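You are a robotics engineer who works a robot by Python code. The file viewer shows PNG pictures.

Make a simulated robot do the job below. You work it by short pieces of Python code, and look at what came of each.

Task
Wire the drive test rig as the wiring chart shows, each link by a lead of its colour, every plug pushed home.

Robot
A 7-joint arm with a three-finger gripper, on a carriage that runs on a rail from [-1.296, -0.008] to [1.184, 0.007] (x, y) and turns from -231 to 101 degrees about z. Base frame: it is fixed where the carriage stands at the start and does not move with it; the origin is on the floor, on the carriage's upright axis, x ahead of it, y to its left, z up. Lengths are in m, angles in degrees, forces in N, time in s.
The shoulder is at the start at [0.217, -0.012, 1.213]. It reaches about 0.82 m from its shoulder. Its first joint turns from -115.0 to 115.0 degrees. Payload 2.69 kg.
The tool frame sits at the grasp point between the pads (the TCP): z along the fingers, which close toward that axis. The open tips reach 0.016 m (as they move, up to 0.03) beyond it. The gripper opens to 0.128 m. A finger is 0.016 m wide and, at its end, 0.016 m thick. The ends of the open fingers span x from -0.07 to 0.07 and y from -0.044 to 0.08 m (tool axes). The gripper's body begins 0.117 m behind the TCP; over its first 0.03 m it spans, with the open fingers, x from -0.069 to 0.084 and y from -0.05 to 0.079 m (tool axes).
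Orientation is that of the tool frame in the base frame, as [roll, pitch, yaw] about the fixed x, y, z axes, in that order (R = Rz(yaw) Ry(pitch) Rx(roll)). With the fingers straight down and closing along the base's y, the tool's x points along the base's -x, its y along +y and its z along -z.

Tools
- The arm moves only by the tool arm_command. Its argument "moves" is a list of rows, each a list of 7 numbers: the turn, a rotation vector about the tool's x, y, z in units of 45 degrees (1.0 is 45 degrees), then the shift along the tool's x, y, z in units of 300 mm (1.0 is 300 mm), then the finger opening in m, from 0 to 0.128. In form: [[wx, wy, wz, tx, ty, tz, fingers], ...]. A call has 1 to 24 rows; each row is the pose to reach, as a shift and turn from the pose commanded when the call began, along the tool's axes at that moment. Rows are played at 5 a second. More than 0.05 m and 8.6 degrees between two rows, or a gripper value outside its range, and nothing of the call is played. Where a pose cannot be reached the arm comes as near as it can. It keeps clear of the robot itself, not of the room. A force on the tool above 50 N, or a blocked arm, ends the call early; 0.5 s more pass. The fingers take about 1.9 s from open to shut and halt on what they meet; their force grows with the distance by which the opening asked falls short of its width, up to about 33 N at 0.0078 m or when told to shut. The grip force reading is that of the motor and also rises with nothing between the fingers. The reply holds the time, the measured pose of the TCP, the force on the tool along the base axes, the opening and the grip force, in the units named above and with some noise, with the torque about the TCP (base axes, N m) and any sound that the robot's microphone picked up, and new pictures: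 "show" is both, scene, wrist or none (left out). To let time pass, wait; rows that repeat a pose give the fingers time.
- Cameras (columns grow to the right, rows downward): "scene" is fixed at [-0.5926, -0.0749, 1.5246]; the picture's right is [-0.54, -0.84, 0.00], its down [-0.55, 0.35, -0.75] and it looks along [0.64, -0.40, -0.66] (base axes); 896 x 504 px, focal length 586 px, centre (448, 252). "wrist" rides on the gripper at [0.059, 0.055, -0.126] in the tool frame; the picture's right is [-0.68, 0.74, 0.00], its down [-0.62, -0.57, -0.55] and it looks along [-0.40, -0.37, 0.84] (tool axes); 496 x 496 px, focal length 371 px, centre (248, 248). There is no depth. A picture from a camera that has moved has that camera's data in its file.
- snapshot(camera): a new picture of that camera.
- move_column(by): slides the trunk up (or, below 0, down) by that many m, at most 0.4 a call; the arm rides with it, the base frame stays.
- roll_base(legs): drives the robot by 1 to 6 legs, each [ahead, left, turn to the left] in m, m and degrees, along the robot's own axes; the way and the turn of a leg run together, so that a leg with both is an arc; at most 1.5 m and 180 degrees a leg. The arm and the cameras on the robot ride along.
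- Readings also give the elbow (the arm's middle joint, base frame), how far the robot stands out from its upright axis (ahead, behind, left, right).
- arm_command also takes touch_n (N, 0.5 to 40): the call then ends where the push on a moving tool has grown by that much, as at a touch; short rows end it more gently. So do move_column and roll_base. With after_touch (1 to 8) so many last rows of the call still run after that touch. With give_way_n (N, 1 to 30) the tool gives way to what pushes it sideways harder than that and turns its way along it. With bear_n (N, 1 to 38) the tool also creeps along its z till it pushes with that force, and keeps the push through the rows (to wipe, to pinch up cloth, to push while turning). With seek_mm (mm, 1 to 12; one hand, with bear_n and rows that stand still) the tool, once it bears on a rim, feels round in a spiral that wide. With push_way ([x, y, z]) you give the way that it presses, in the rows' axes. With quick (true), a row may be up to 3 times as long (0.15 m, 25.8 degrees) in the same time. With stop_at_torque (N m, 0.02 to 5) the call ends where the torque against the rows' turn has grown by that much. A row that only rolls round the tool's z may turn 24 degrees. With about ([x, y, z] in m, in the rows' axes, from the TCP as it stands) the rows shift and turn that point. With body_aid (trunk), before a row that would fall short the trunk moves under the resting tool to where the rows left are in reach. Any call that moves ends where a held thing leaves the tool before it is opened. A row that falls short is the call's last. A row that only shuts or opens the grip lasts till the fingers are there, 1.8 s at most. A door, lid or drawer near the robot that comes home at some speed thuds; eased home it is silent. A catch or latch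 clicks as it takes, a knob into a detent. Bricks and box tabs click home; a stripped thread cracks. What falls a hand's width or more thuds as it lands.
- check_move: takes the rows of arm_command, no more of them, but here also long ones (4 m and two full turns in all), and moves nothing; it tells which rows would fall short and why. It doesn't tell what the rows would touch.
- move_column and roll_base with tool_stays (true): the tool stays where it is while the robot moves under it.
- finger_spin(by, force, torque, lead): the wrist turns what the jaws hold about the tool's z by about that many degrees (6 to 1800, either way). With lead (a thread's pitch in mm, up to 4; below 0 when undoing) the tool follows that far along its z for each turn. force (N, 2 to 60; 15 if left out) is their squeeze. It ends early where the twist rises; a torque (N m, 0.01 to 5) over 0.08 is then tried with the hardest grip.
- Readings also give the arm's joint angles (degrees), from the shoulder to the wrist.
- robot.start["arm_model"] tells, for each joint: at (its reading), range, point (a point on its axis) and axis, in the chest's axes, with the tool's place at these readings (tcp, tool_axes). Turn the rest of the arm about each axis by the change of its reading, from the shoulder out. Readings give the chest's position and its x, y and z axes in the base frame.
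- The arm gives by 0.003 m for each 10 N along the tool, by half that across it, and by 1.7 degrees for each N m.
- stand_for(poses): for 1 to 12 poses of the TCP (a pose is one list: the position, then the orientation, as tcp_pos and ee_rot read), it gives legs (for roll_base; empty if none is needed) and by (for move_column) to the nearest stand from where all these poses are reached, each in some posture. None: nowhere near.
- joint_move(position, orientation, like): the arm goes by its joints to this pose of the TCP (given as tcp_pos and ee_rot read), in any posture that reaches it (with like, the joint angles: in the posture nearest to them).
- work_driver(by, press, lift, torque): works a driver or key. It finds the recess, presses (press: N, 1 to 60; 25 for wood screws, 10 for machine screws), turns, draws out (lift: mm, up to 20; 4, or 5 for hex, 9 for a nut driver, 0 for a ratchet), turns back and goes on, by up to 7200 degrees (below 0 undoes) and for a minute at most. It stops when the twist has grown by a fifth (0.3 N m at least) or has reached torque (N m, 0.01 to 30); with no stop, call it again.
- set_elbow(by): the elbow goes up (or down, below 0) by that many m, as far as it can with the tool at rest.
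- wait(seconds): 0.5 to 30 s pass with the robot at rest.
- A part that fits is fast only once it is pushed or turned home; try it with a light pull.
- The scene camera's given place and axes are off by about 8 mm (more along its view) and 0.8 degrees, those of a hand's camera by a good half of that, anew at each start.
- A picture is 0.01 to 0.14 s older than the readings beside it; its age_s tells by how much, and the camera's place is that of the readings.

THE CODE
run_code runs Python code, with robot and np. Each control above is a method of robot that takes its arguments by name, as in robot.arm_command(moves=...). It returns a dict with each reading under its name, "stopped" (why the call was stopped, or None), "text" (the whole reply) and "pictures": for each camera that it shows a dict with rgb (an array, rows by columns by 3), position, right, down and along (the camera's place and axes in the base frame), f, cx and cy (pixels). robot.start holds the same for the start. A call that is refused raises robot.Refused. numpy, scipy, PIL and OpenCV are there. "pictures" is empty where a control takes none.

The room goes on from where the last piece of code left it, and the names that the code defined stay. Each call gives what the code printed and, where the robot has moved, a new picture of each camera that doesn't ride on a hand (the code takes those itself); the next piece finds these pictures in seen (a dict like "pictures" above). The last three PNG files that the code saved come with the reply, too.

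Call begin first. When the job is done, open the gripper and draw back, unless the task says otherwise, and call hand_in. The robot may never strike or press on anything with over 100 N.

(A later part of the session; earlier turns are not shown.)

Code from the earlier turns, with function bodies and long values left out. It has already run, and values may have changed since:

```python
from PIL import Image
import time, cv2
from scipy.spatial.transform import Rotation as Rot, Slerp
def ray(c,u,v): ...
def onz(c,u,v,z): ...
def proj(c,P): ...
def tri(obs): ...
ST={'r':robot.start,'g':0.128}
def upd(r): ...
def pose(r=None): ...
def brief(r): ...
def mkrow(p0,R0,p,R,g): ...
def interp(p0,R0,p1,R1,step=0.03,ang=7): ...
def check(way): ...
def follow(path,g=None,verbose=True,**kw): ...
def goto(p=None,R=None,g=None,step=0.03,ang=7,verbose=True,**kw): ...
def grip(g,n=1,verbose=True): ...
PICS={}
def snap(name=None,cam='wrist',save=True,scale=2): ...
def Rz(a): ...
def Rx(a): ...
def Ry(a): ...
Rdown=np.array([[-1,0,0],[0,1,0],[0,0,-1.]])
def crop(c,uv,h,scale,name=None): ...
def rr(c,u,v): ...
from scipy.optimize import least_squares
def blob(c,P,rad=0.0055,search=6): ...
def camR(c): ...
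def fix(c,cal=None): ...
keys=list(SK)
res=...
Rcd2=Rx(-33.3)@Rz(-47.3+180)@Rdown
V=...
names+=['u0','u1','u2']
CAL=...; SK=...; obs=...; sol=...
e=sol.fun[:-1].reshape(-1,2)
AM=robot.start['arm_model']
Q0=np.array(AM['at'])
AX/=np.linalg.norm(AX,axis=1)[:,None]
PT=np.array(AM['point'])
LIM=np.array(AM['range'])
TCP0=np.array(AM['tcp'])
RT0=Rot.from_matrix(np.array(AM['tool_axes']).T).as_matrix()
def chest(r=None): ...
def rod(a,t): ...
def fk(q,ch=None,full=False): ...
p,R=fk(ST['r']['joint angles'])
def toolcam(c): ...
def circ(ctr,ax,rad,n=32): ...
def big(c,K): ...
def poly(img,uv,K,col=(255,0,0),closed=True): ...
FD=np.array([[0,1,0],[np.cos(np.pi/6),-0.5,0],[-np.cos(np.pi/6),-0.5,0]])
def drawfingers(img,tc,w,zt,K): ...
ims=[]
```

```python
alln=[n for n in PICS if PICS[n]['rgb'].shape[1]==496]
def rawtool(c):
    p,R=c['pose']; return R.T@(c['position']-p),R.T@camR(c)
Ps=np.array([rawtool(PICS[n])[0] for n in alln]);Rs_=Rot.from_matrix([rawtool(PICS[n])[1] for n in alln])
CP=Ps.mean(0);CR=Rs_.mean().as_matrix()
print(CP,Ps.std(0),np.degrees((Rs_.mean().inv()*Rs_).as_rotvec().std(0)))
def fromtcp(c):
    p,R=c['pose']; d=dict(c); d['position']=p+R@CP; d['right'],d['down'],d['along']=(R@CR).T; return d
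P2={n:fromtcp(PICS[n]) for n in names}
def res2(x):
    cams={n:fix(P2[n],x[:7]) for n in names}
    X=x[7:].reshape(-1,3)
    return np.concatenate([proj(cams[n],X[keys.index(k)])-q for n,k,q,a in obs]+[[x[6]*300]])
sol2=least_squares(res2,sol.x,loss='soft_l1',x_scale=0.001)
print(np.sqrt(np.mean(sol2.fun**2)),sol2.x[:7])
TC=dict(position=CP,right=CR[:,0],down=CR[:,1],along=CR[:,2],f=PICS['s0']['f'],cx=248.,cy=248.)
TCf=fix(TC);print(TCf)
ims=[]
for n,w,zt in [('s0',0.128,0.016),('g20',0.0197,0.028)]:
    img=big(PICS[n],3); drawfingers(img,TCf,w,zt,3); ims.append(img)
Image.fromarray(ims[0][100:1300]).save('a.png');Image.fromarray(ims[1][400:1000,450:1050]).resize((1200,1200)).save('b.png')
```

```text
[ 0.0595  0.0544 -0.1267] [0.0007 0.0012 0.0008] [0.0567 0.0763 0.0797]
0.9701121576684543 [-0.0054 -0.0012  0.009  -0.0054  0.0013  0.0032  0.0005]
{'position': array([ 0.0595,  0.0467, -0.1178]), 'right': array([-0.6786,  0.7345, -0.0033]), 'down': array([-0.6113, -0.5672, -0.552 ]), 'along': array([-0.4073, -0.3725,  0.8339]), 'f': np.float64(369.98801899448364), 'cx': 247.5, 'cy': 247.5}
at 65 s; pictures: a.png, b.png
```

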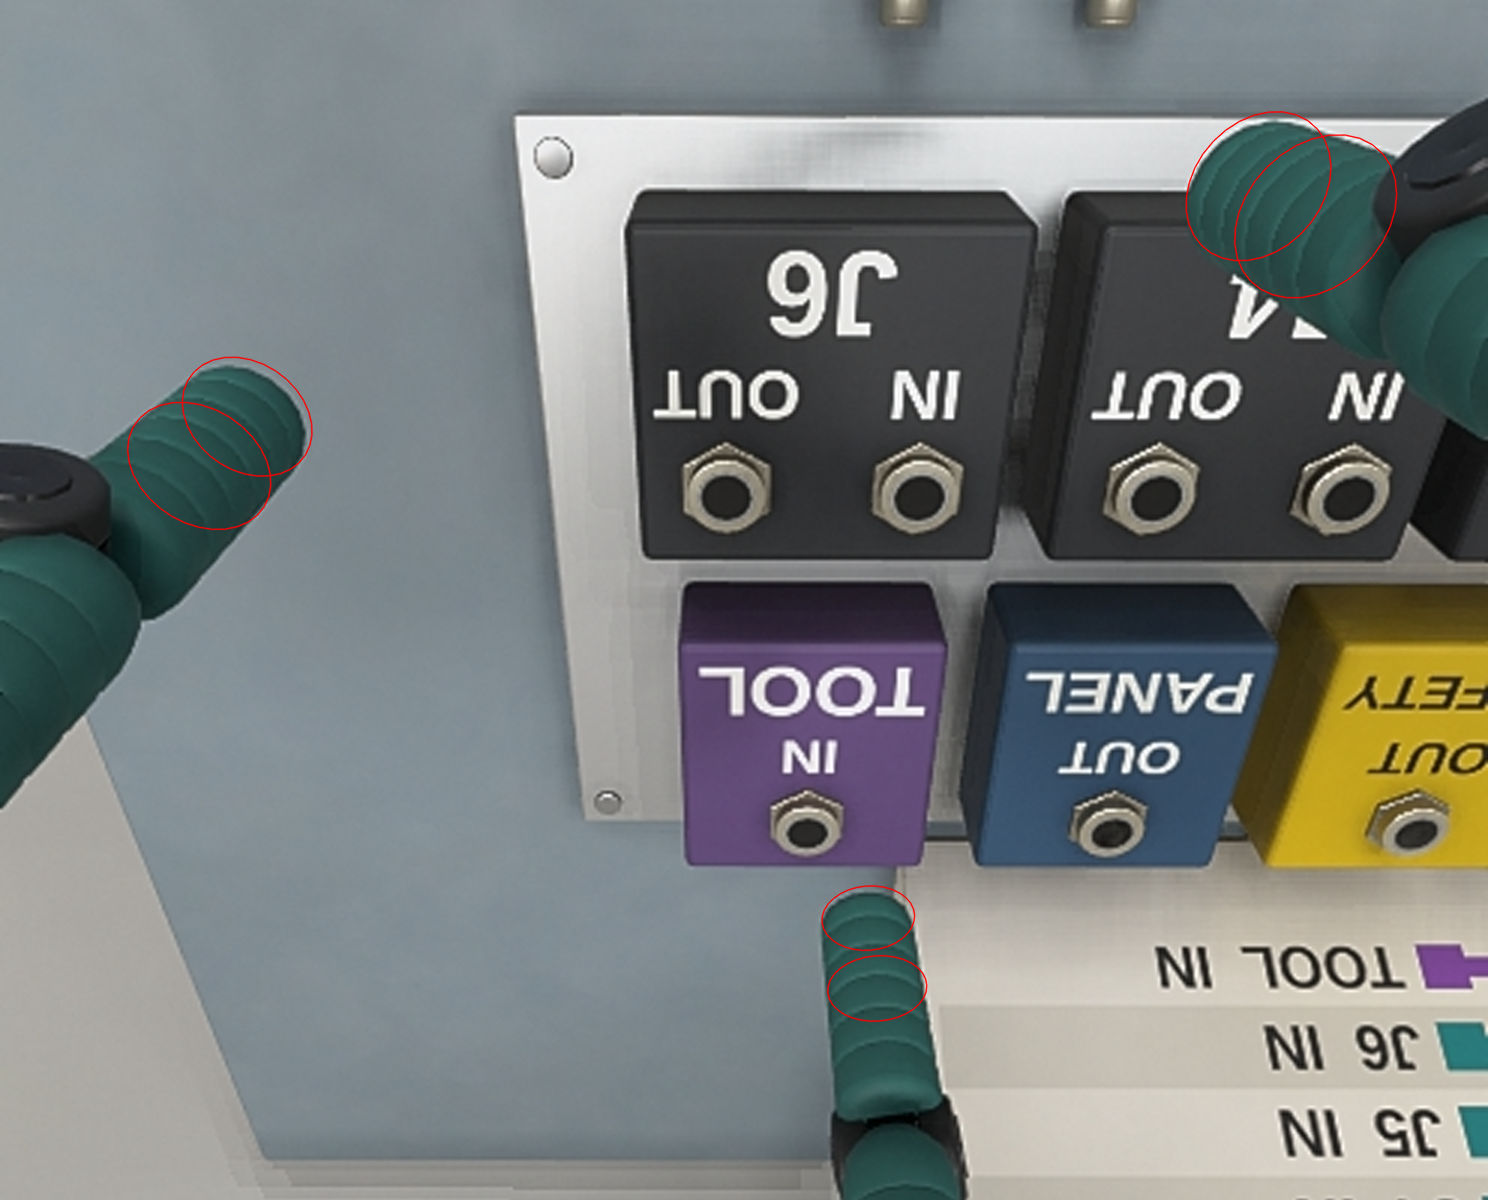

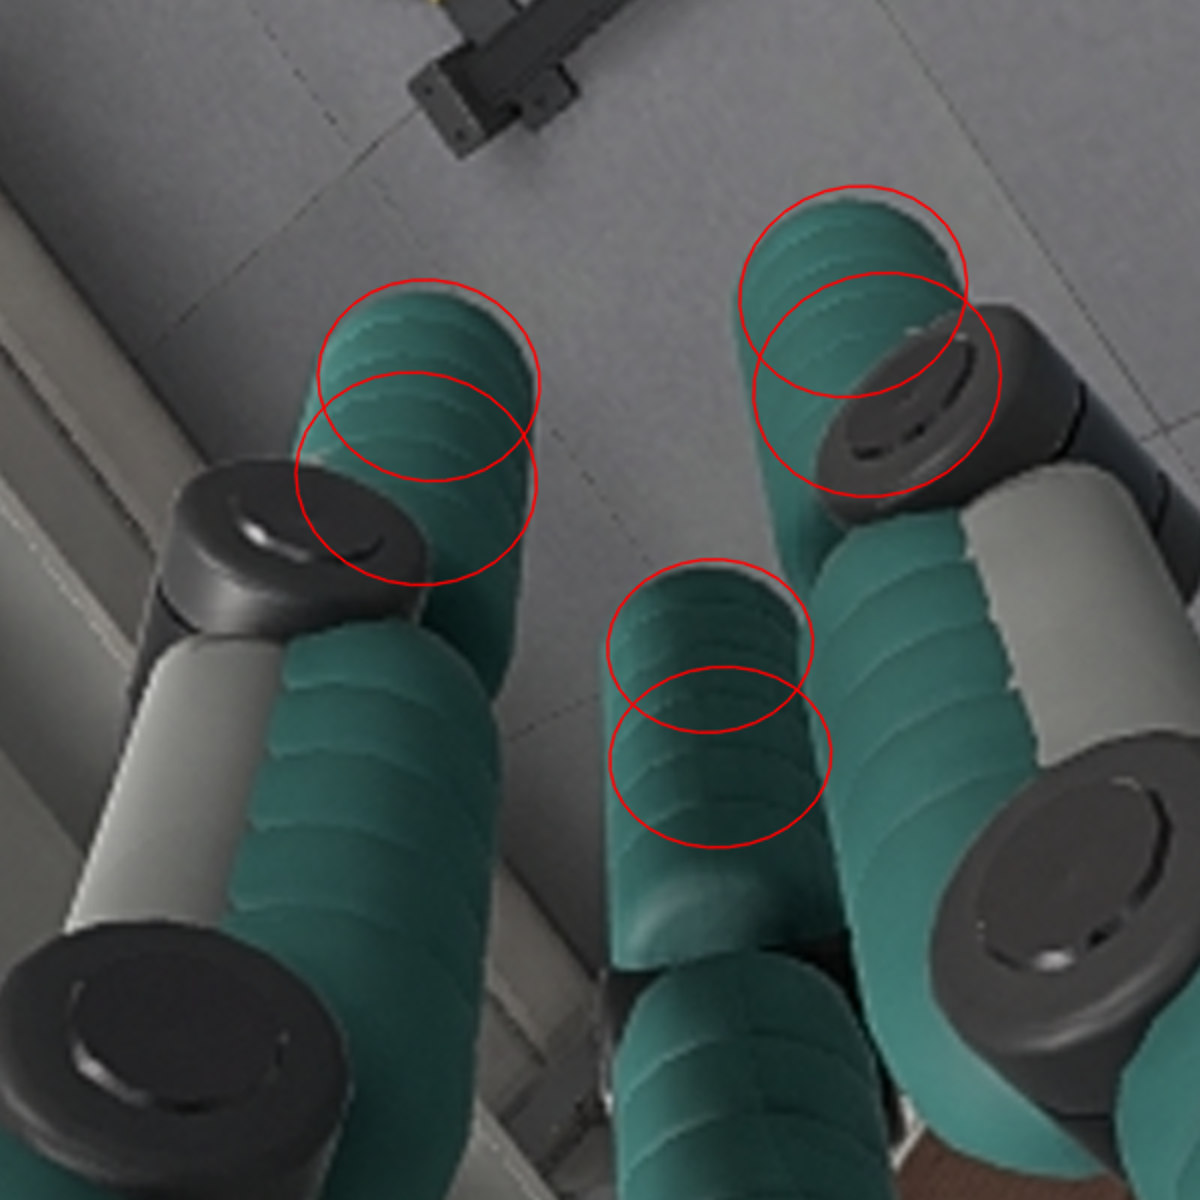

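```python
def best(c):
    if c['rgb'].shape[1]!=496: return c
    a=fromtcp(c); d=dict(c); d['position']=0.6*c['position']+0.4*a['position']
    Rm=Rot.from_matrix([camR(c),camR(a)]).mean().as_matrix(); d['right'],d['down'],d['along']=Rm.T
    return fix(d)
def goto(p=None,R=None,g=None,step=0.03,ang=7,verbose=True,chk=True,**kw):
    p0,R0=pose()
    p=p0 if p is None else np.array(p,float); R=R0 if R is None else R
    if chk:
        t=check([(p,R)])
        if not t.startswith('every row'): raise RuntimeError(t)
    return follow(interp(p0,R0,p,R,step,ang),g,verbose,**kw)
def ik(p,R,q0,ch=None,wq=0.02,qref=None,margin=4):
    ch=ch or chest(); qref=np.array(q0 if qref is None else qref,float)
    def f(q):
        pp,RR=fk(q,ch); return np.r_[(pp-p)*1000,Rot.from_matrix(R.T@RR).as_rotvec(degrees=True)*5,(q-qref)*wq]
    s=least_squares(f,np.clip(q0,LIM[:,0]+margin+.1,LIM[:,1]-margin-.1),bounds=(LIM[:,0]+margin,LIM[:,1]-margin))
    return s.x,np.linalg.norm(s.fun[:6])
def camto(pc,R): return np.array(pc)-R@TCf['position']
way=[(camto([x,-0.38,1.15],Rcd2),Rcd2) for x in [0.1]]
print(way[0][0],check(way))
Rc3=Ry(-33.3)@Rz(-137.3)@Rdown
way=[(camto([x,-0.38,1.15],Rc3),Rc3) for x in [0.1,0.4,-0.2]]
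print(way[0][0],check(way))
```

```text
[ 0.094  -0.3816  1.0102] would fall short: row 1 (row 1: the arm would meet the robot's body; short by 0.009 m and 1.0 degrees; another posture of the arm reaches the last pose; with body_aid the robot looks for a place from which the rows are in reach)
[ 0.1016 -0.386   1.0102] every row is in reach
at 65 s; pictures: scene
```

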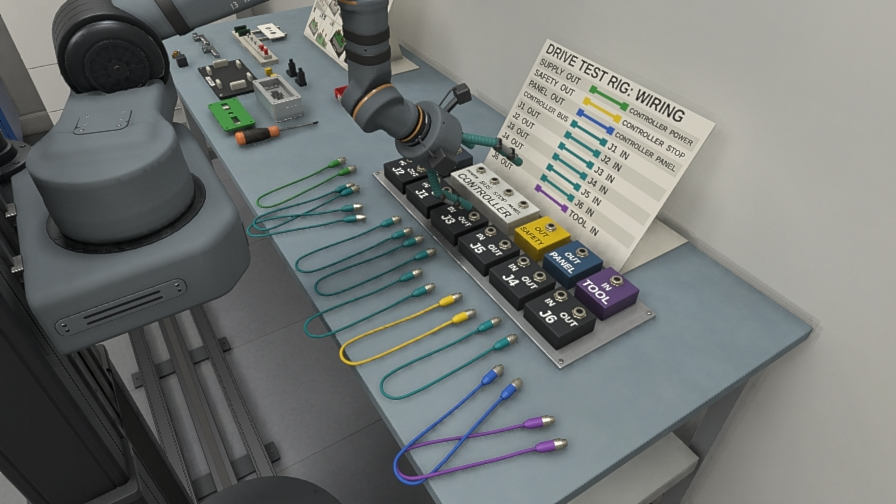

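```python
goto([0.12,-0.52,1.0],Rc3)
ims=[]
for i,x in enumerate([0.42,0.28,0.12,-0.04,-0.22]):
    goto(camto([x,-0.37,1.12],Rc3),Rc3,verbose=False); r=grip(0.128,2,verbose=False)
    print(r['tcp_pos'],r['ee_rot'],r['joint angles'],r['stopped'])
    c=snap('l%d'%i,save=False); ims.append(c['rgb'])
def ortho(cams,x0,x1,y0,y1,z,res=0.001):
    # picture as seen from the robot: right = -x, up = -y
    xs=np.arange(x1,x0,-res); ys=np.arange(y0,y1,res)
    X,Y=np.meshgrid(xs,ys); P=np.stack([X,Y,np.full_like(X,z)],-1)
    out=np.zeros(X.shape+(3,),np.uint8); bestd=np.full(X.shape,1e9)
    for c in cams:
        uv=proj(c,P).astype(np.float32)
        im=cv2.remap(np.ascontiguousarray(c['rgb']),uv[...,0],uv[...,1],cv2.INTER_CUBIC)
        H,W=c['rgb'].shape[:2]
        ok=(uv[...,0]>0)&(uv[...,1]>0)&(uv[...,0]<W-1)&(uv[...,1]<H-1)&((P-c['position'])@c['along']>0)
        d=np.hypot(uv[...,0]-W/2,uv[...,1]-H/2+40)
        m=ok&(d<bestd); out[m]=im[m]; bestd[m]=d[m]
    return out
def grid(out,x0,x1,y0,y1,res,st=0.05):
    out=out.copy()
    for x in np.arange(np.ceil(x0/st)*st,x1,st):
        u=int(round((x1-x)/res)); cv2.line(out,(u,0),(u,8),(255,0,0),1); cv2.putText(out,'%.2f'%x,(u-15,20),0,0.4,(255,0,0),1)
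    for y in np.arange(np.ceil(y0/st)*st,y1,st):
        v=int(round((y-y0)/res)); cv2.line(out,(0,v),(8,v),(255,0,0),1); cv2.putText(out,'%.2f'%y,(10,v+4),0,0.4,(255,0,0),1)
    return out
o=ortho([best(PICS['l%d'%i]) for i in range(5)],-0.42,0.58,-0.56,-0.16,0.812,0.0006)
Image.fromarray(grid(o,-0.42,0.58,-0.56,-0.16,0.0006)).save('a.png')
Image.fromarray(np.vstack([np.hstack(ims[:3]),np.hstack(ims[3:]+[ims[0]*0])])).save('b.png')
```

```text
t 68.3 p [0.1209, -0.5218, 0.9977] rot [156.1, -23.6, 47.6] F [-0.8, 0.4, 0.0] T [-0.03, -0.01, -0.01] w 0.1282 gf 0.0 stop None
   >> joints allow a turn about the tool's z of: [200.0, -140.0]
[0.422, -0.3735, 0.9829] [155.6, -23.7, 48.2] [-73.2, 50.2, 43.4, 128.1, 91.5, 35.9, -37.2] None
[0.2807, -0.3752, 0.9795] [156.0, -24.0, 47.8] [-66.3, 70.6, 43.0, 137.4, 76.1, 38.8, -53.0] None
[0.1207, -0.3763, 0.9795] [156.2, -23.5, 47.7] [-47.2, 82.7, 40.7, 137.4, 42.5, 39.7, -50.4] None
[-0.0371, -0.3775, 0.9806] [156.0, -24.1, 47.8] [-19.5, 75.3, 43.2, 126.7, 14.8, 49.0, -46.8] None
[-0.2192, -0.3771, 0.9788] [155.9, -23.6, 47.9] [7.2, 58.9, 51.6, 100.3, -4.2, 70.4, -49.4] None
at 81 s; pictures: scene, a.png, b.png
```

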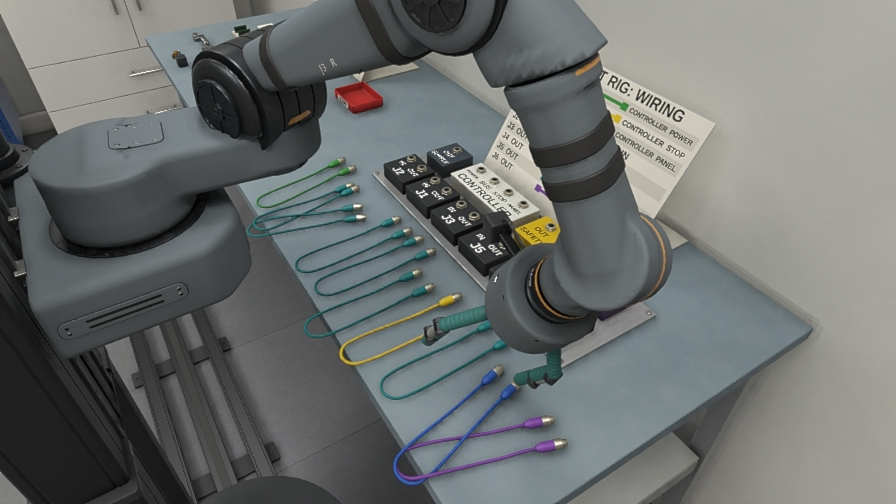

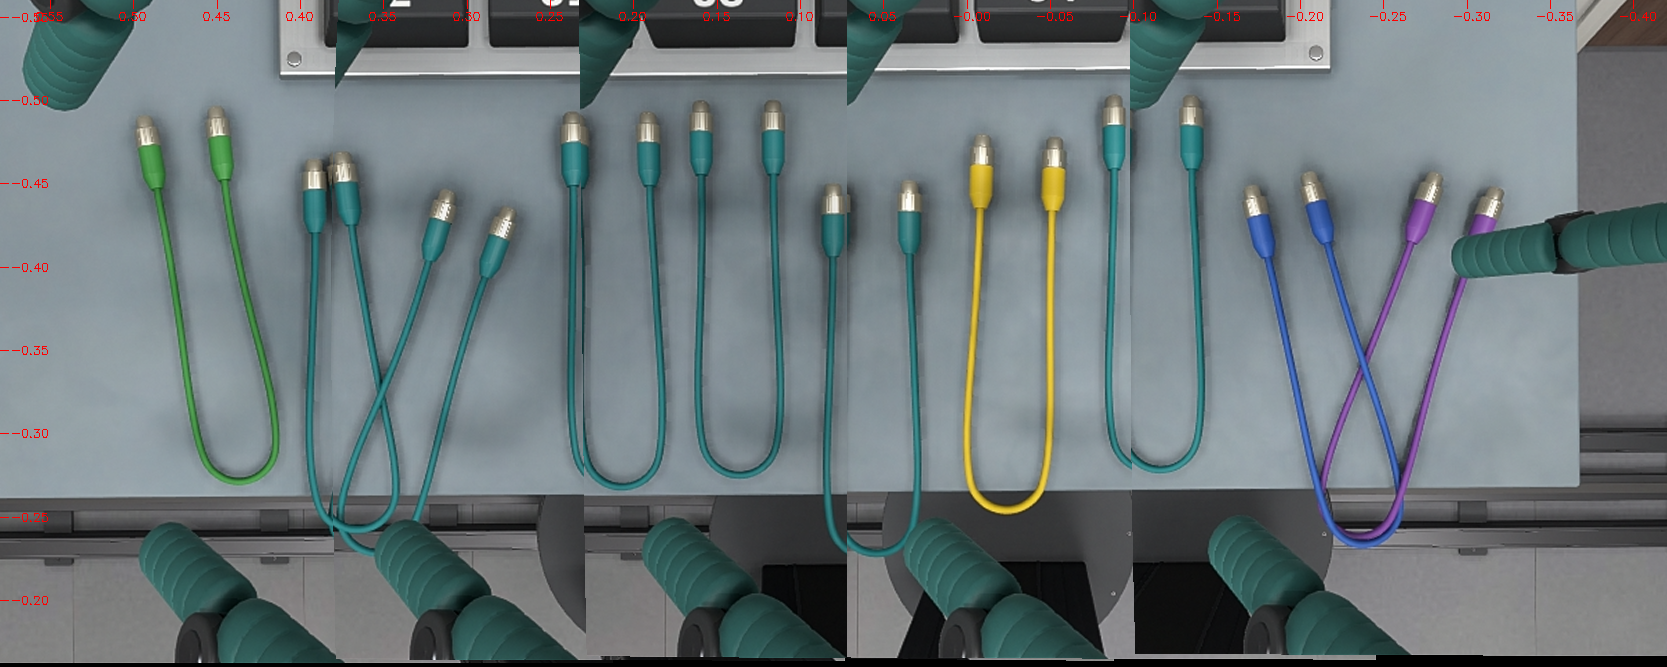

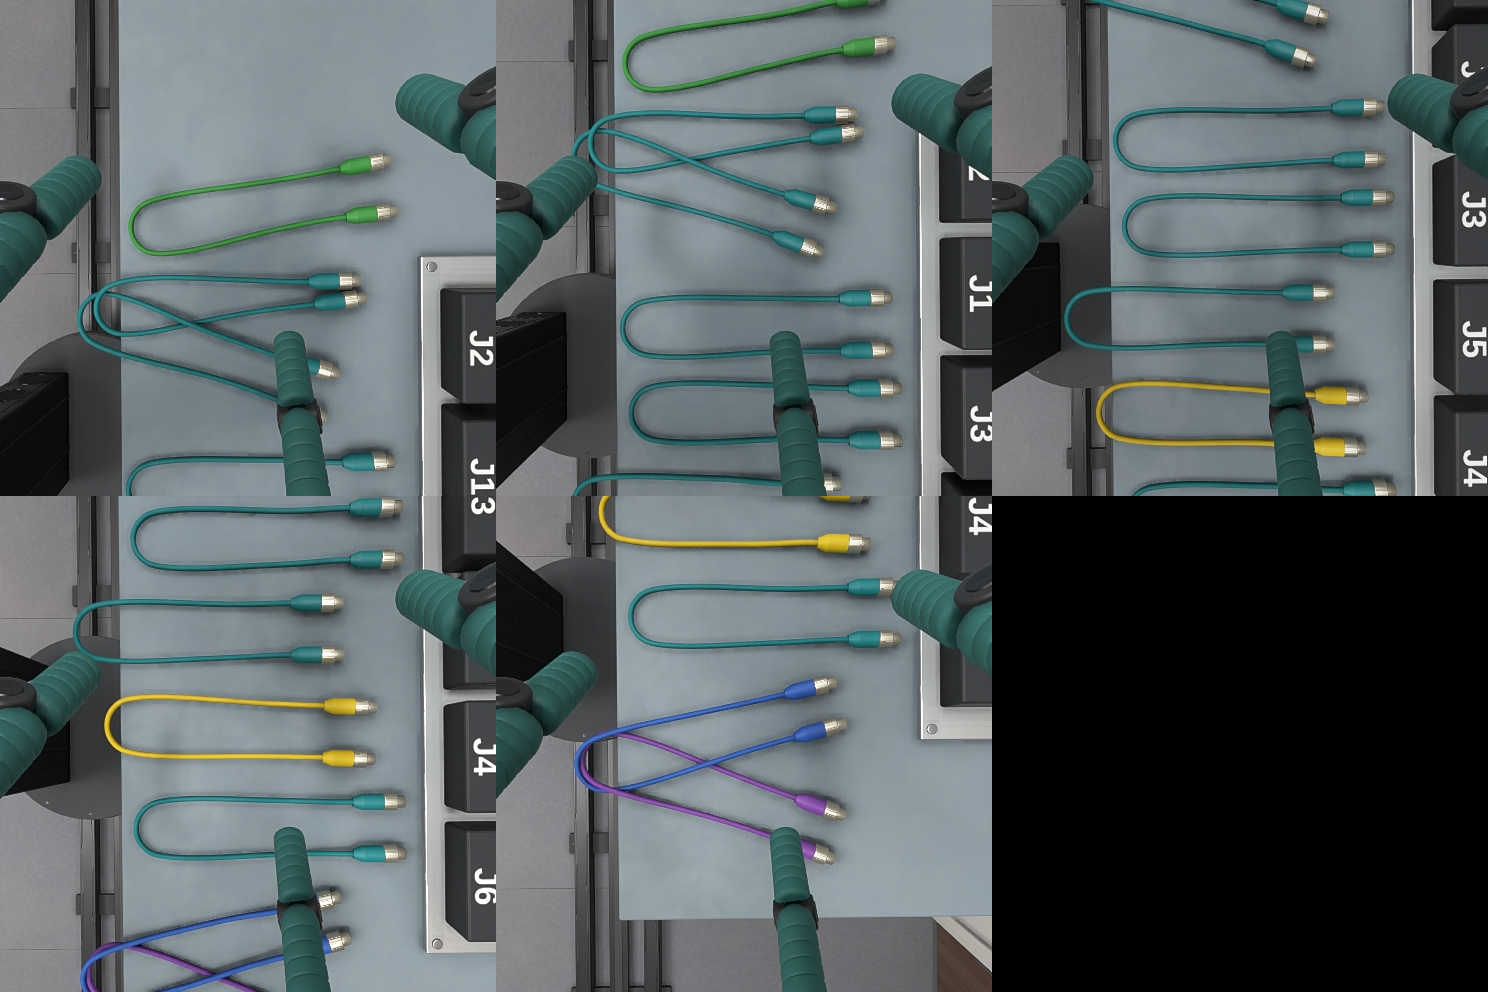

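```python
goto([0.1,-0.40,1.0],Rc3,verbose=False)
ims=[]
for i,pc in enumerate([[0.49,-0.47,1.02],[0.43,-0.46,1.02],[0.47,-0.42,1.02]]):
    goto(camto(pc,Rc3),Rc3,verbose=False); r=grip(0.128,2,verbose=False)
    print(r['tcp_pos'],r['ee_rot'],r['joint angles'],r['stopped'])
    c=snap('m%d'%i,save=False)
# plane sweep for height of plug and of plate screw
def sweep(cams,x0,x1,y0,y1,zs,res=0.0004):
    out=[]
    for z in zs:
        o=[ortho([c],x0,x1,y0,y1,z,res).astype(float) for c in cams]
        o=[(a-a.mean((0,1)))/a.std() for a in o]
        out.append(np.mean(np.var(o,0)))
    return np.array(out)
cams=[best(PICS[n]) for n in ['m0','m1','m2','l0','l1']]
zs=np.arange(0.795,0.825,0.001)
s=sweep(cams,0.41,0.47,-0.44,-0.38,zs); print('cable',zs[s.argmin()])
s=sweep(cams,0.435,0.465,-0.50,-0.44,zs); print('plug',zs[s.argmin()])
os_=[ortho([c],0.43,0.51,-0.51,-0.43,0.808,0.000125) for c in cams[:2]]
Image.fromarray(np.hstack([grid(o,0.43,0.51,-0.51,-0.43,0.000125,0.01) for o in os_])).save('a.png')
Image.fromarray(big(PICS['m0'],2)).save('b.png')
```

```text
[0.49, -0.476, 0.8812] [156.0, -24.3, 47.6] [-63.1, 34.0, 68.4, 90.4, 75.5, 33.7, -10.3] None
[0.4321, -0.4659, 0.8797] [155.7, -23.6, 48.1] [-66.9, 46.2, 66.0, 99.5, 79.0, 35.8, -25.2] None
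[0.4715, -0.4258, 0.8816] [156.3, -23.8, 47.8] [-74.2, 47.4, 65.3, 101.0, 85.9, 33.9, -25.4] None
cable 0.802
plug 0.809
at 89 s; pictures: scene, a.png, b.png
```

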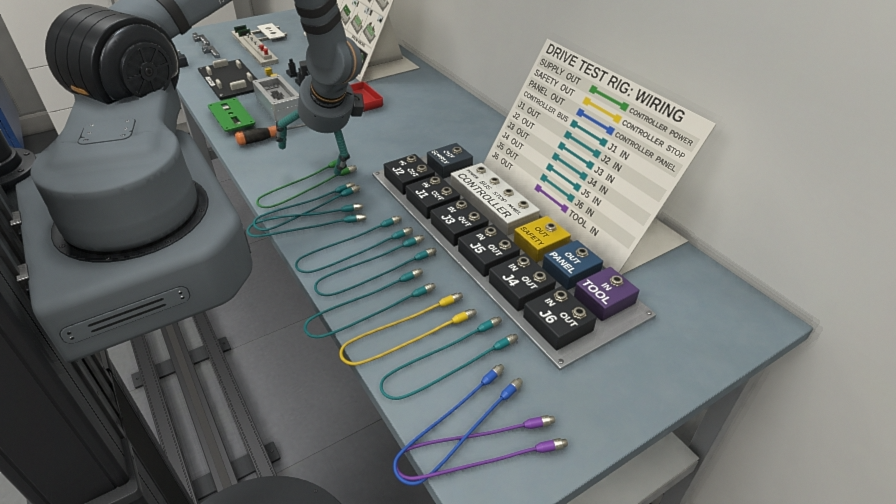

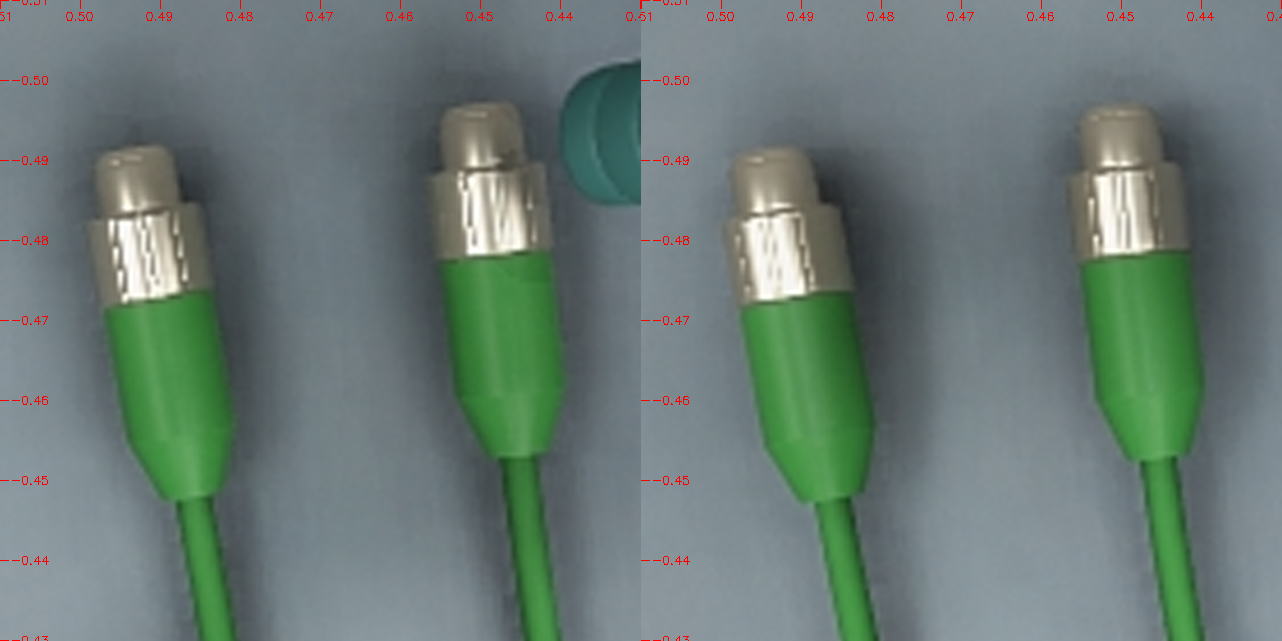

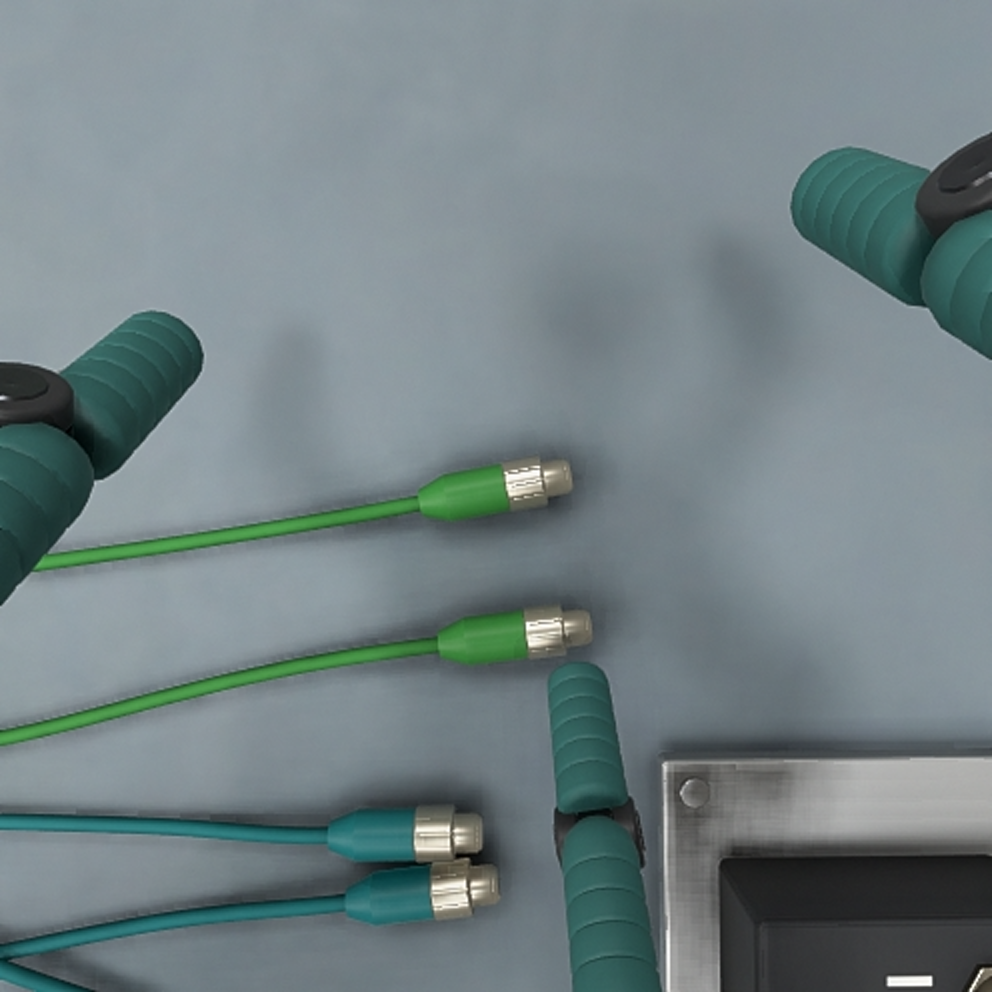

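```python
goto([0.42,-0.43,0.97],Rz(-137)@Rdown,g=0.02)
r=upd(robot.roll_base(legs=[[0,0.17,0]])); brief(r); print(r['robot x, y, heading'],r['joint angles'])
goto([0.56,-0.46,0.86],Rz(-137)@Rdown)
r=goto([0.56,-0.46,0.815],step=0.004,touch_n=3)
r=upd(robot.wait(seconds=0.6)); brief(r)
r=goto([0.56,-0.46,0.90])
```

```text
t 90.8 p [0.4189, -0.4287, 0.9699] rot [179.9, -0.2, 42.9] F [0.5, -0.3, 0.2] T [0.03, 0.04, 0.0] w 0.0194 gf 0.1 stop None
   >> joints allow a turn about the tool's z of: [100.0, -260.0]
t 92.7 p [0.5888, -0.4287, 0.9681] rot [-180.0, -0.1, 43.0] F [-0.7, -0.3, -0.1] T [0.01, 0.05, 0.01] w 0.0199 gf 0.0 stop None
[0.1655, -0.0025, -89.8] [-54.5, 9.0, 47.3, 95.9, -10.7, 42.7, 81.5]
t 94.0 p [0.5584, -0.4596, 0.8607] rot [-180.0, -0.1, 43.0] F [-0.1, -0.1, 0.6] T [-0.02, 0.01, 0.01] w 0.0199 gf 0.1 stop None
   >> joints allow a turn about the tool's z of: [100.0, -260.0]
t 96.6 p [0.5603, -0.4599, 0.8277] rot [-180.0, -0.1, 43.0] F [-0.3, -0.6, 0.5] T [-0.01, 0.01, -0.01] w 0.0199 gf 0.0 stop stopped in row 10: the force on the tool changed by as much as was asked; the commanded pose now lies on the row's line, as far along as the tool got
   >> joints allow a turn about the tool's z of: [100.0, -260.0]
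   >> stopped in row 10: the force on the tool changed by as much as was asked; the commanded pose now lies on the row's line, as far along as the tool got
t 97.2 p [0.56, -0.4609, 0.8291] rot [-180.0, -0.1, 43.0] F [0.4, 0.5, 0.8] T [0.01, 0.0, -0.02] w 0.0199 gf 0.1 stop None
   >> mean force: [-0.31, 0.08, 0.13]
t 98.2 p [0.5588, -0.4595, 0.8993] rot [179.9, -0.1, 43.0] F [-0.2, -0.1, 0.1] T [-0.01, -0.03, -0.01] w 0.0199 gf 0.0 stop None
   >> joints allow a turn about the tool's z of: [100.0, -260.0]
at 98 s; pictures: scene
```

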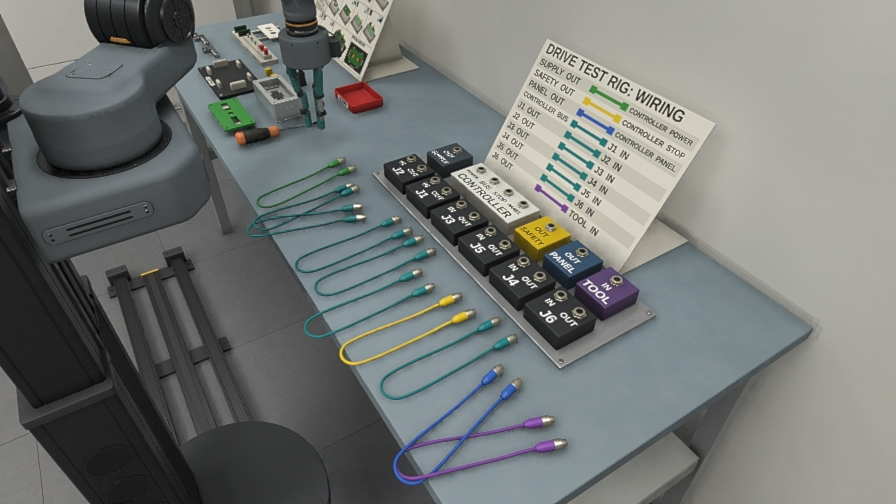

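```python
def unit(v): v=np.array(v,float); return v/np.linalg.norm(v)
def gR(d,u,al=45):
    d=unit(d);u=np.array(u,float);u=unit(u-d*(u@d));a=np.radians(al)
    z=np.cos(a)*d-np.sin(a)*u;y=np.sin(a)*d+np.cos(a)*u
    return np.stack([np.cross(y,z),y,z],1)
PIN=np.array([0,-0.0085,0.025])
def gpose(T,d,u,al=45,sp=0.030):
    R=gR(d,u,al); return np.array(T)-sp*unit(d)-R@PIN,R
def iks(p,R,ch=None,n=40,seed=0):
    rng=np.random.default_rng(seed);out=[]
    for i in range(n):
        q0=rng.uniform(LIM[:,0]*0.8,LIM[:,1]*0.8)
        q,e=ik(p,R,q0,ch,wq=0.002)
        if e<1: out.append(q)
    return out
pp,Rp=gpose([0.45,-0.497,0.807],[0,-1,0],[0,0,1])
pi_,Ri=gpose(SK['SUPPLY'],[0,0,-1],[0,1,0])
print(pp,pi_)
for p,R in[(pp,Rp),(pi_,Ri)]:
    print(check([(p+[0,0,0.05],R)]))
    qs=iks(p,R,n=30)
    for q in sorted(qs,key=lambda q:(q[5]>0,q[0])): print(np.round(q),fk(q,full=True)[2][[2,3]].round(2).tolist())
print(ST['r']['joint angles'],ST['r']['chest position'])
```

```text
[ 0.45   -0.4553  0.8307] [ 0.3421 -0.6712  0.8896]
would fall short: row 1 (row 1: joint 2, 7 at its end (1 is at the shoulder); short by 0.029 m and 16.0 degrees; another posture of the arm reaches the last pose; with body_aid the robot looks for a place from which the rows are in reach)
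[-108.   81.   79.  111.   41.  -64.  113.] [[0.32, -0.01, 1.25], [0.45, -0.26, 1.26]]
[-108.   81.   79.  111.   41.  -64.  113.] [[0.32, -0.01, 1.25], [0.45, -0.26, 1.26]]
[-108.   81.   79.  111.   41.  -64.  113.] [[0.32, -0.01, 1.25], [0.45, -0.26, 1.26]]
[-104.   76.   80.  114.   42.  -67.  116.] [[0.32, -0.02, 1.25], [0.46, -0.27, 1.26]]
[-101.   73.   80.  115.   42.  -69.  117.] [[0.32, -0.03, 1.25], [0.46, -0.28, 1.26]]
[-56.   3.  84. 130.  61. -83. 143.] [[0.3, -0.15, 1.25], [0.53, -0.32, 1.24]]
[-31. -40.  82. 127.  71. -70. 141.] [[0.25, -0.19, 1.25], [0.53, -0.28, 1.25]]
[  27. -108.   81.   91.  102.  -52.   93.] [[0.1, -0.2, 1.25], [0.38, -0.25, 1.25]]
[  30. -110.   82.   89.  103.  -51.   90.] [[0.09, -0.19, 1.25], [0.38, -0.24, 1.25]]
[  31. -110.   82.   88.  103.  -51.   90.] [[0.09, -0.19, 1.25], [0.38, -0.24, 1.25]]
[  39. -117.   83.   81.  108.  -51.   82.] [[0.07, -0.18, 1.25], [0.36, -0.24, 1.24]]
[  57. -131.   88.   65.  116.  -52.   65.] [[0.04, -0.15, 1.25], [0.32, -0.22, 1.22]]
[ -31.  -40.   82.  127. -148.   70.  -77.] [[0.25, -0.19, 1.25], [0.53, -0.28, 1.25]]
[ -18.  -59.   81.  121. -137.   62.  -80.] [[0.22, -0.21, 1.25], [0.5, -0.27, 1.26]]
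[  -2.  -79.   79.  112. -124.   56.  -89.] [[0.18, -0.22, 1.25], [0.46, -0.26, 1.26]]
[   9.  -90.   80.  105. -117.   53.  -98.] [[0.15, -0.21, 1.25], [0.43, -0.25, 1.26]]
[  42. -120.   84.   79.  -98.   51. -128.] [[0.07, -0.18, 1.25], [0.35, -0.24, 1.24]]
every row is in reach
[-105.  103.   81.   62.   14.  -10.  -97.] [[0.32, -0.02, 1.25], [0.33, -0.31, 1.25]]
[-71.  67.  71.  98.  15. -39. -81.] [[0.32, -0.11, 1.25], [0.34, -0.39, 1.31]]
[-66.  62.  70. 101.  16. -42. -80.] [[0.31, -0.12, 1.25], [0.34, -0.4, 1.31]]
[-64.  60.  70. 102.  17. -43. -80.] [[0.31, -0.13, 1.25], [0.34, -0.41, 1.31]]
[-48.  38.  68. 112.  24. -52. -76.] [[0.29, -0.16, 1.25], [0.34, -0.44, 1.32]]
[-39.  25.  68. 115.  28. -56. -74.] [[0.27, -0.18, 1.25], [0.34, -0.45, 1.32]]
[-26.   6.  68. 118.  34. -58. -72.] [[0.24, -0.2, 1.25], [0.34, -0.46, 1.32]]
[-14. -12.  68. 117.  40. -58. -72.] [[0.21, -0.21, 1.25], [0.34, -0.46, 1.32]]
[  3. -38.  68. 112.  49. -53. -76.] [[0.16, -0.22, 1.25], [0.32, -0.44, 1.32]]
[ 16. -54.  69. 105.  55. -47. -83.] [[0.13, -0.21, 1.25], [0.31, -0.43, 1.32]]
[ 29. -71.  71.  95.  64. -42. -95.] [[0.09, -0.2, 1.25], [0.28, -0.41, 1.31]]
[  49.  -91.   76.   77.   83.  -35. -119.] [[0.05, -0.16, 1.25], [0.25, -0.37, 1.28]]
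[-108.  106.   83.   57. -160.    6.   69.] [[0.32, -0.01, 1.25], [0.33, -0.3, 1.24]]
[   2.  -36.   68.  113. -160.   53.   76.] [[0.17, -0.22, 1.25], [0.32, -0.45, 1.32]]
[   2.  -36.   68.  113. -160.   53.   76.] [[0.17, -0.22, 1.25], [0.32, -0.45, 1.32]]
[  27.  -68.   71.   97. -140.   43.   66.] [[0.1, -0.2, 1.25], [0.29, -0.41, 1.31]]
[  34.  -76.   72.   91. -132.   40.   60.] [[0.08, -0.19, 1.25], [0.27, -0.4, 1.3]]
[  41.  -83.   74.   85. -125.   37.   53.] [[0.07, -0.18, 1.25], [0.26, -0.39, 1.29]]
[  60. -102.   81.   63. -100.   33.   26.] [[0.04, -0.14, 1.25], [0.23, -0.35, 1.26]]
[  68. -109.   86.   51.  -86.   33.   10.] [[0.03, -0.12, 1.25], [0.22, -0.33, 1.23]]
[  76. -116.   94.   31.  -69.   38.  -13.] [[0.02, -0.1, 1.25], [0.2, -0.31, 1.19]]
[  77. -117.  105.    6.  -57.   48.  -35.] [[0.02, -0.09, 1.25], [0.19, -0.3, 1.14]]
[  78. -118.  102.   12.  -59.   45.  -31.] [[0.02, -0.09, 1.25], [0.19, -0.3, 1.15]]
[-50.9, 10.0, 58.0, 93.9, -7.8, 32.4, 79.6] [0.1707, 0.0016, 1.2461]
at 98 s; pictures: scene
```

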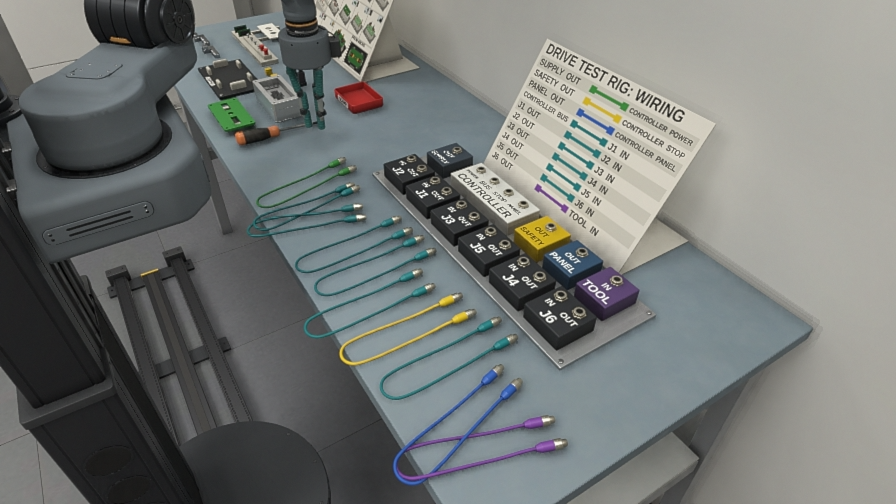

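```python
def eul(R): return [float(x) for x in Rot.from_matrix(R).as_euler('xyz',degrees=True)]
def jm(p,R,like=None):
    kw={} if like is None else dict(like=[float(x) for x in like])
    r=upd(robot.joint_move(position=[float(x) for x in p],orientation=eul(R),**kw)); brief(r); print(r['joint angles']); return r
goto([0.54,-0.46,1.0])
q,e=ik(np.array([0.55,-0.47,0.98]),Rp,[-56,3,84,130,61,-83,143]); print(q,e)
r=jm([0.55,-0.47,0.98],Rp,q)
goto([0.55,-0.46,0.85],Rp,g=0.0185)
r=goto([0.55,-0.46,0.82],Rp,step=0.003,touch_n=3)
r=upd(robot.wait(seconds=0.6)); brief(r); print(r['joint angles'])
snap('a')
r=goto([0.55,-0.46,0.87],Rp)
```

```text
t 99.4 p [0.5404, -0.4598, 1.0005] rot [179.9, -0.2, 43.0] F [0.3, -0.8, -0.1] T [0.05, 0.04, 0.02] w 0.0199 gf 0.1 stop None
   >> joints allow a turn about the tool's z of: [110.0, -260.0]
[-61.9197   2.5955  48.43   130.4127  74.3279 -51.7706 102.2056] 0.019562254745564084
t 102.0 p [0.5491, -0.4699, 0.9802] rot [135.1, -0.1, 0.0] F [-0.1, -0.1, -0.4] T [0.04, 0.0, 0.06] w 0.0199 gf 0.0 stop None
[-64.9, 7.4, 48.5, 130.1, 72.6, -51.4, 102.0]
t 103.7 p [0.5505, -0.4615, 0.8493] rot [134.8, 0.1, 0.0] F [0.7, 0.4, 1.3] T [-0.03, 0.0, 0.01] w 0.0185 gf 0.0 stop None
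   >> joints allow a turn about the tool's z of: [50.0, -290.0]
t 105.8 p [0.5505, -0.46, 0.8306] rot [134.7, 0.2, 0.0] F [-0.1, 0.8, 0.6] T [0.04, 0.0, 0.01] w 0.0185 gf 0.0 stop stopped in row 8: the force on the tool changed by as much as was asked; the commanded pose now lies on the row's line, as far along as the tool got
   >> joints allow a turn about the tool's z of: [50.0, -290.0]
   >> stopped in row 8: the force on the tool changed by as much as was asked; the commanded pose now lies on the row's line, as far along as the tool got
t 106.4 p [0.5505, -0.46, 0.8306] rot [134.7, 0.1, 0.1] F [0.1, 0.4, 0.4] T [-0.02, -0.01, 0.01] w 0.0189 gf 0.0 stop None
   >> mean force: [-0.03, -0.05, 0.27]
[-65.1, 5.4, 79.5, 112.4, 67.7, -60.7, 119.4]
t 107.2 p [0.5494, -0.4605, 0.8717] rot [135.3, -0.2, 0.0] F [0.9, -0.4, -0.1] T [-0.04, 0.02, -0.01] w 0.0189 gf 0.2 stop None
   >> joints allow a turn about the tool's z of: [50.0, -290.0]
at 107 s; pictures: scene, a.png
```

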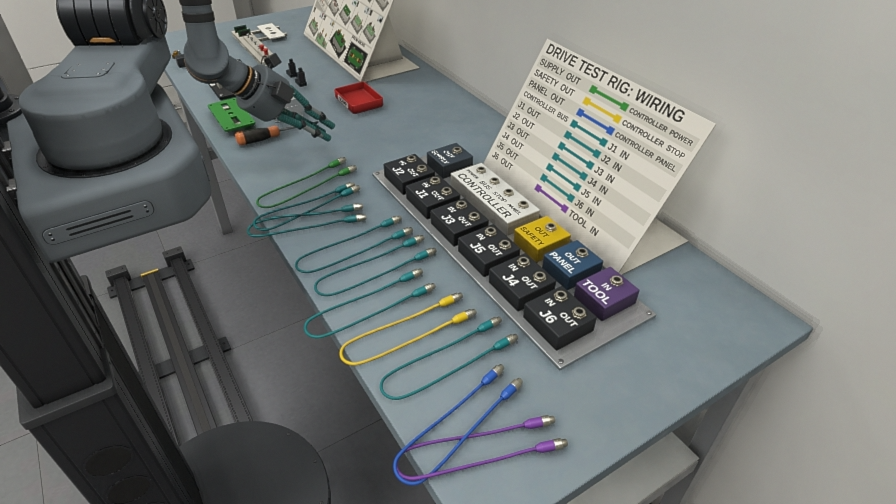

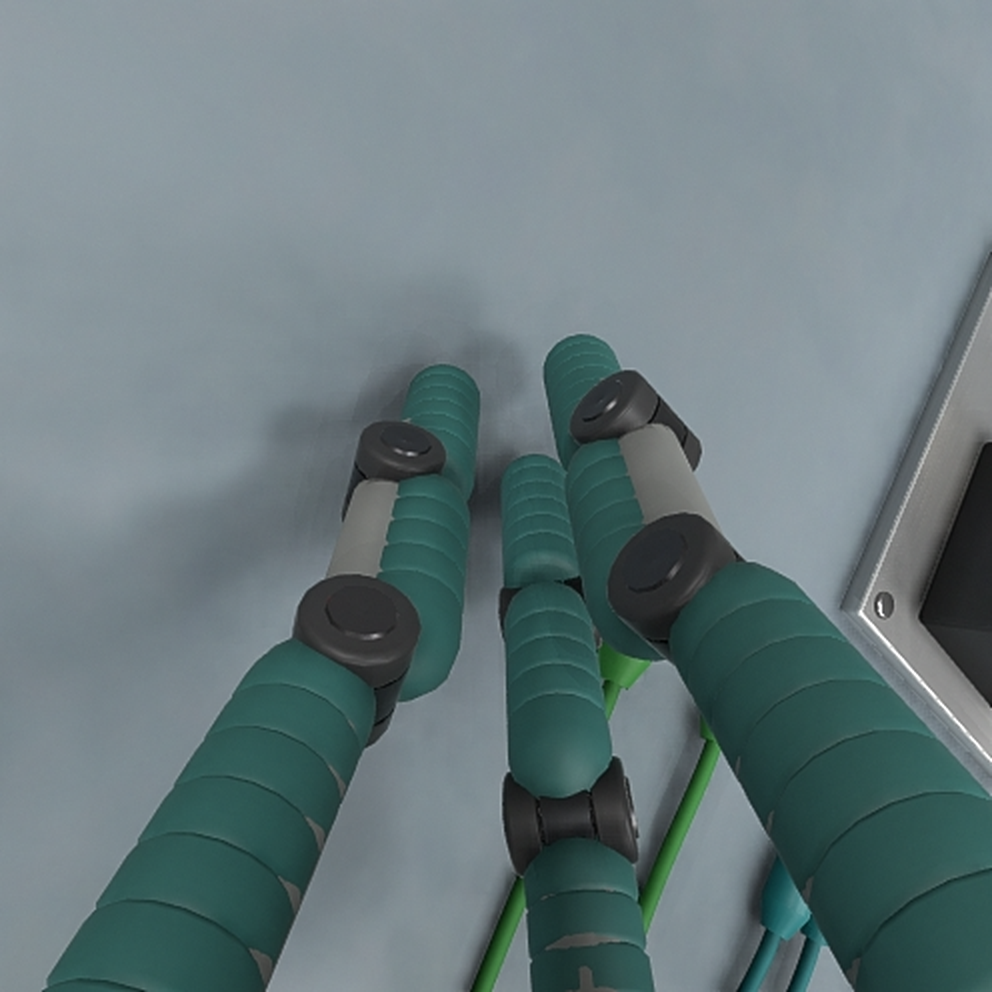

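```python
PROF=[(0,0.0040),(0.0012,0.0051),(0.008,0.0052),(0.008,0.00725),(0.019,0.00725),(0.019,0.00675),(0.0365,0.00675),(0.0445,0.0038)]
def drawplug(img,c,T,d,K,col=(255,0,0)):
    T=np.array(T);d=unit(d)
    v=unit(T-0.02*d-c['position']); n=unit(np.cross(d,v))
    for sg in(1,-1): poly(img,proj(c,np.array([T-s*d+sg*r*n for s,r in PROF])),K,col,False)
    for s,r in[PROF[0],PROF[3],PROF[4],PROF[7]]: poly(img,proj(c,circ(T-s*d,d,r)),K,col)
def view(c,ctr,h=70,K=6,plugs=(),socks=(),cam=None):
    cam=cam or best(c); img=big(c,K)
    for T,d in plugs: drawplug(img,cam,T,d,K)
    for s in socks:
        for r in(0.0055,0.009): poly(img,proj(cam,circ(s,[0,0,1],r)),K,(255,0,255))
    u,v=proj(cam,ctr) if len(ctr)==3 else ctr
    return Image.fromarray(img).crop((int((u-h)*K),int((v-h)*K),int((u+h)*K),int((v+h)*K)))
def side(ims,name='a.png'):
    W=sum(i.width for i in ims);H=max(i.height for i in ims);o=Image.new('RGB',(W,H));x=0
    for i in ims:o.paste(i,(x,0));x+=i.width
    o.save(name)
T=np.array([0.4498,-0.4972,0.8072]);d=unit([0.107,-0.994,0])
pg,Rg=gpose(T,d,[0,0,1],sp=0.029)
goto(pg+[0,0,0.04],Rg,g=0.032)
goto(pg+[0,0,0.02],Rg); grip(0.032,2)
c=snap('p1',save=False)
side([view(c,T-0.02*d,plugs=[(T,d)]),view(c,T-0.02*d)])
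```

```text
t 108.4 p [0.4467, -0.4557, 0.8693] rot [134.9, -0.1, 5.8] F [0.3, 0.4, 0.5] T [-0.02, -0.06, -0.02] w 0.0318 gf 0.0 stop None
   >> joints allow a turn about the tool's z of: [30.0, -310.0]
t 109.0 p [0.4441, -0.4568, 0.8516] rot [135.3, 0.4, 6.4] F [0.5, -0.1, 0.1] T [-0.01, 0.04, 0.0] w 0.0318 gf 0.1 stop None
   >> joints allow a turn about the tool's z of: [30.0, -310.0]
t 109.5 p [0.444, -0.4572, 0.8518] rot [135.4, 0.4, 6.4] F [0.0, -0.2, 0.6] T [0.02, -0.01, -0.02] w 0.0318 gf 0.1 stop None
   >> mean force: [0.2, 0.07, -0.52]
   >> joints allow a turn about the tool's z of: [30.0, -310.0]
at 110 s; pictures: scene, a.png
```

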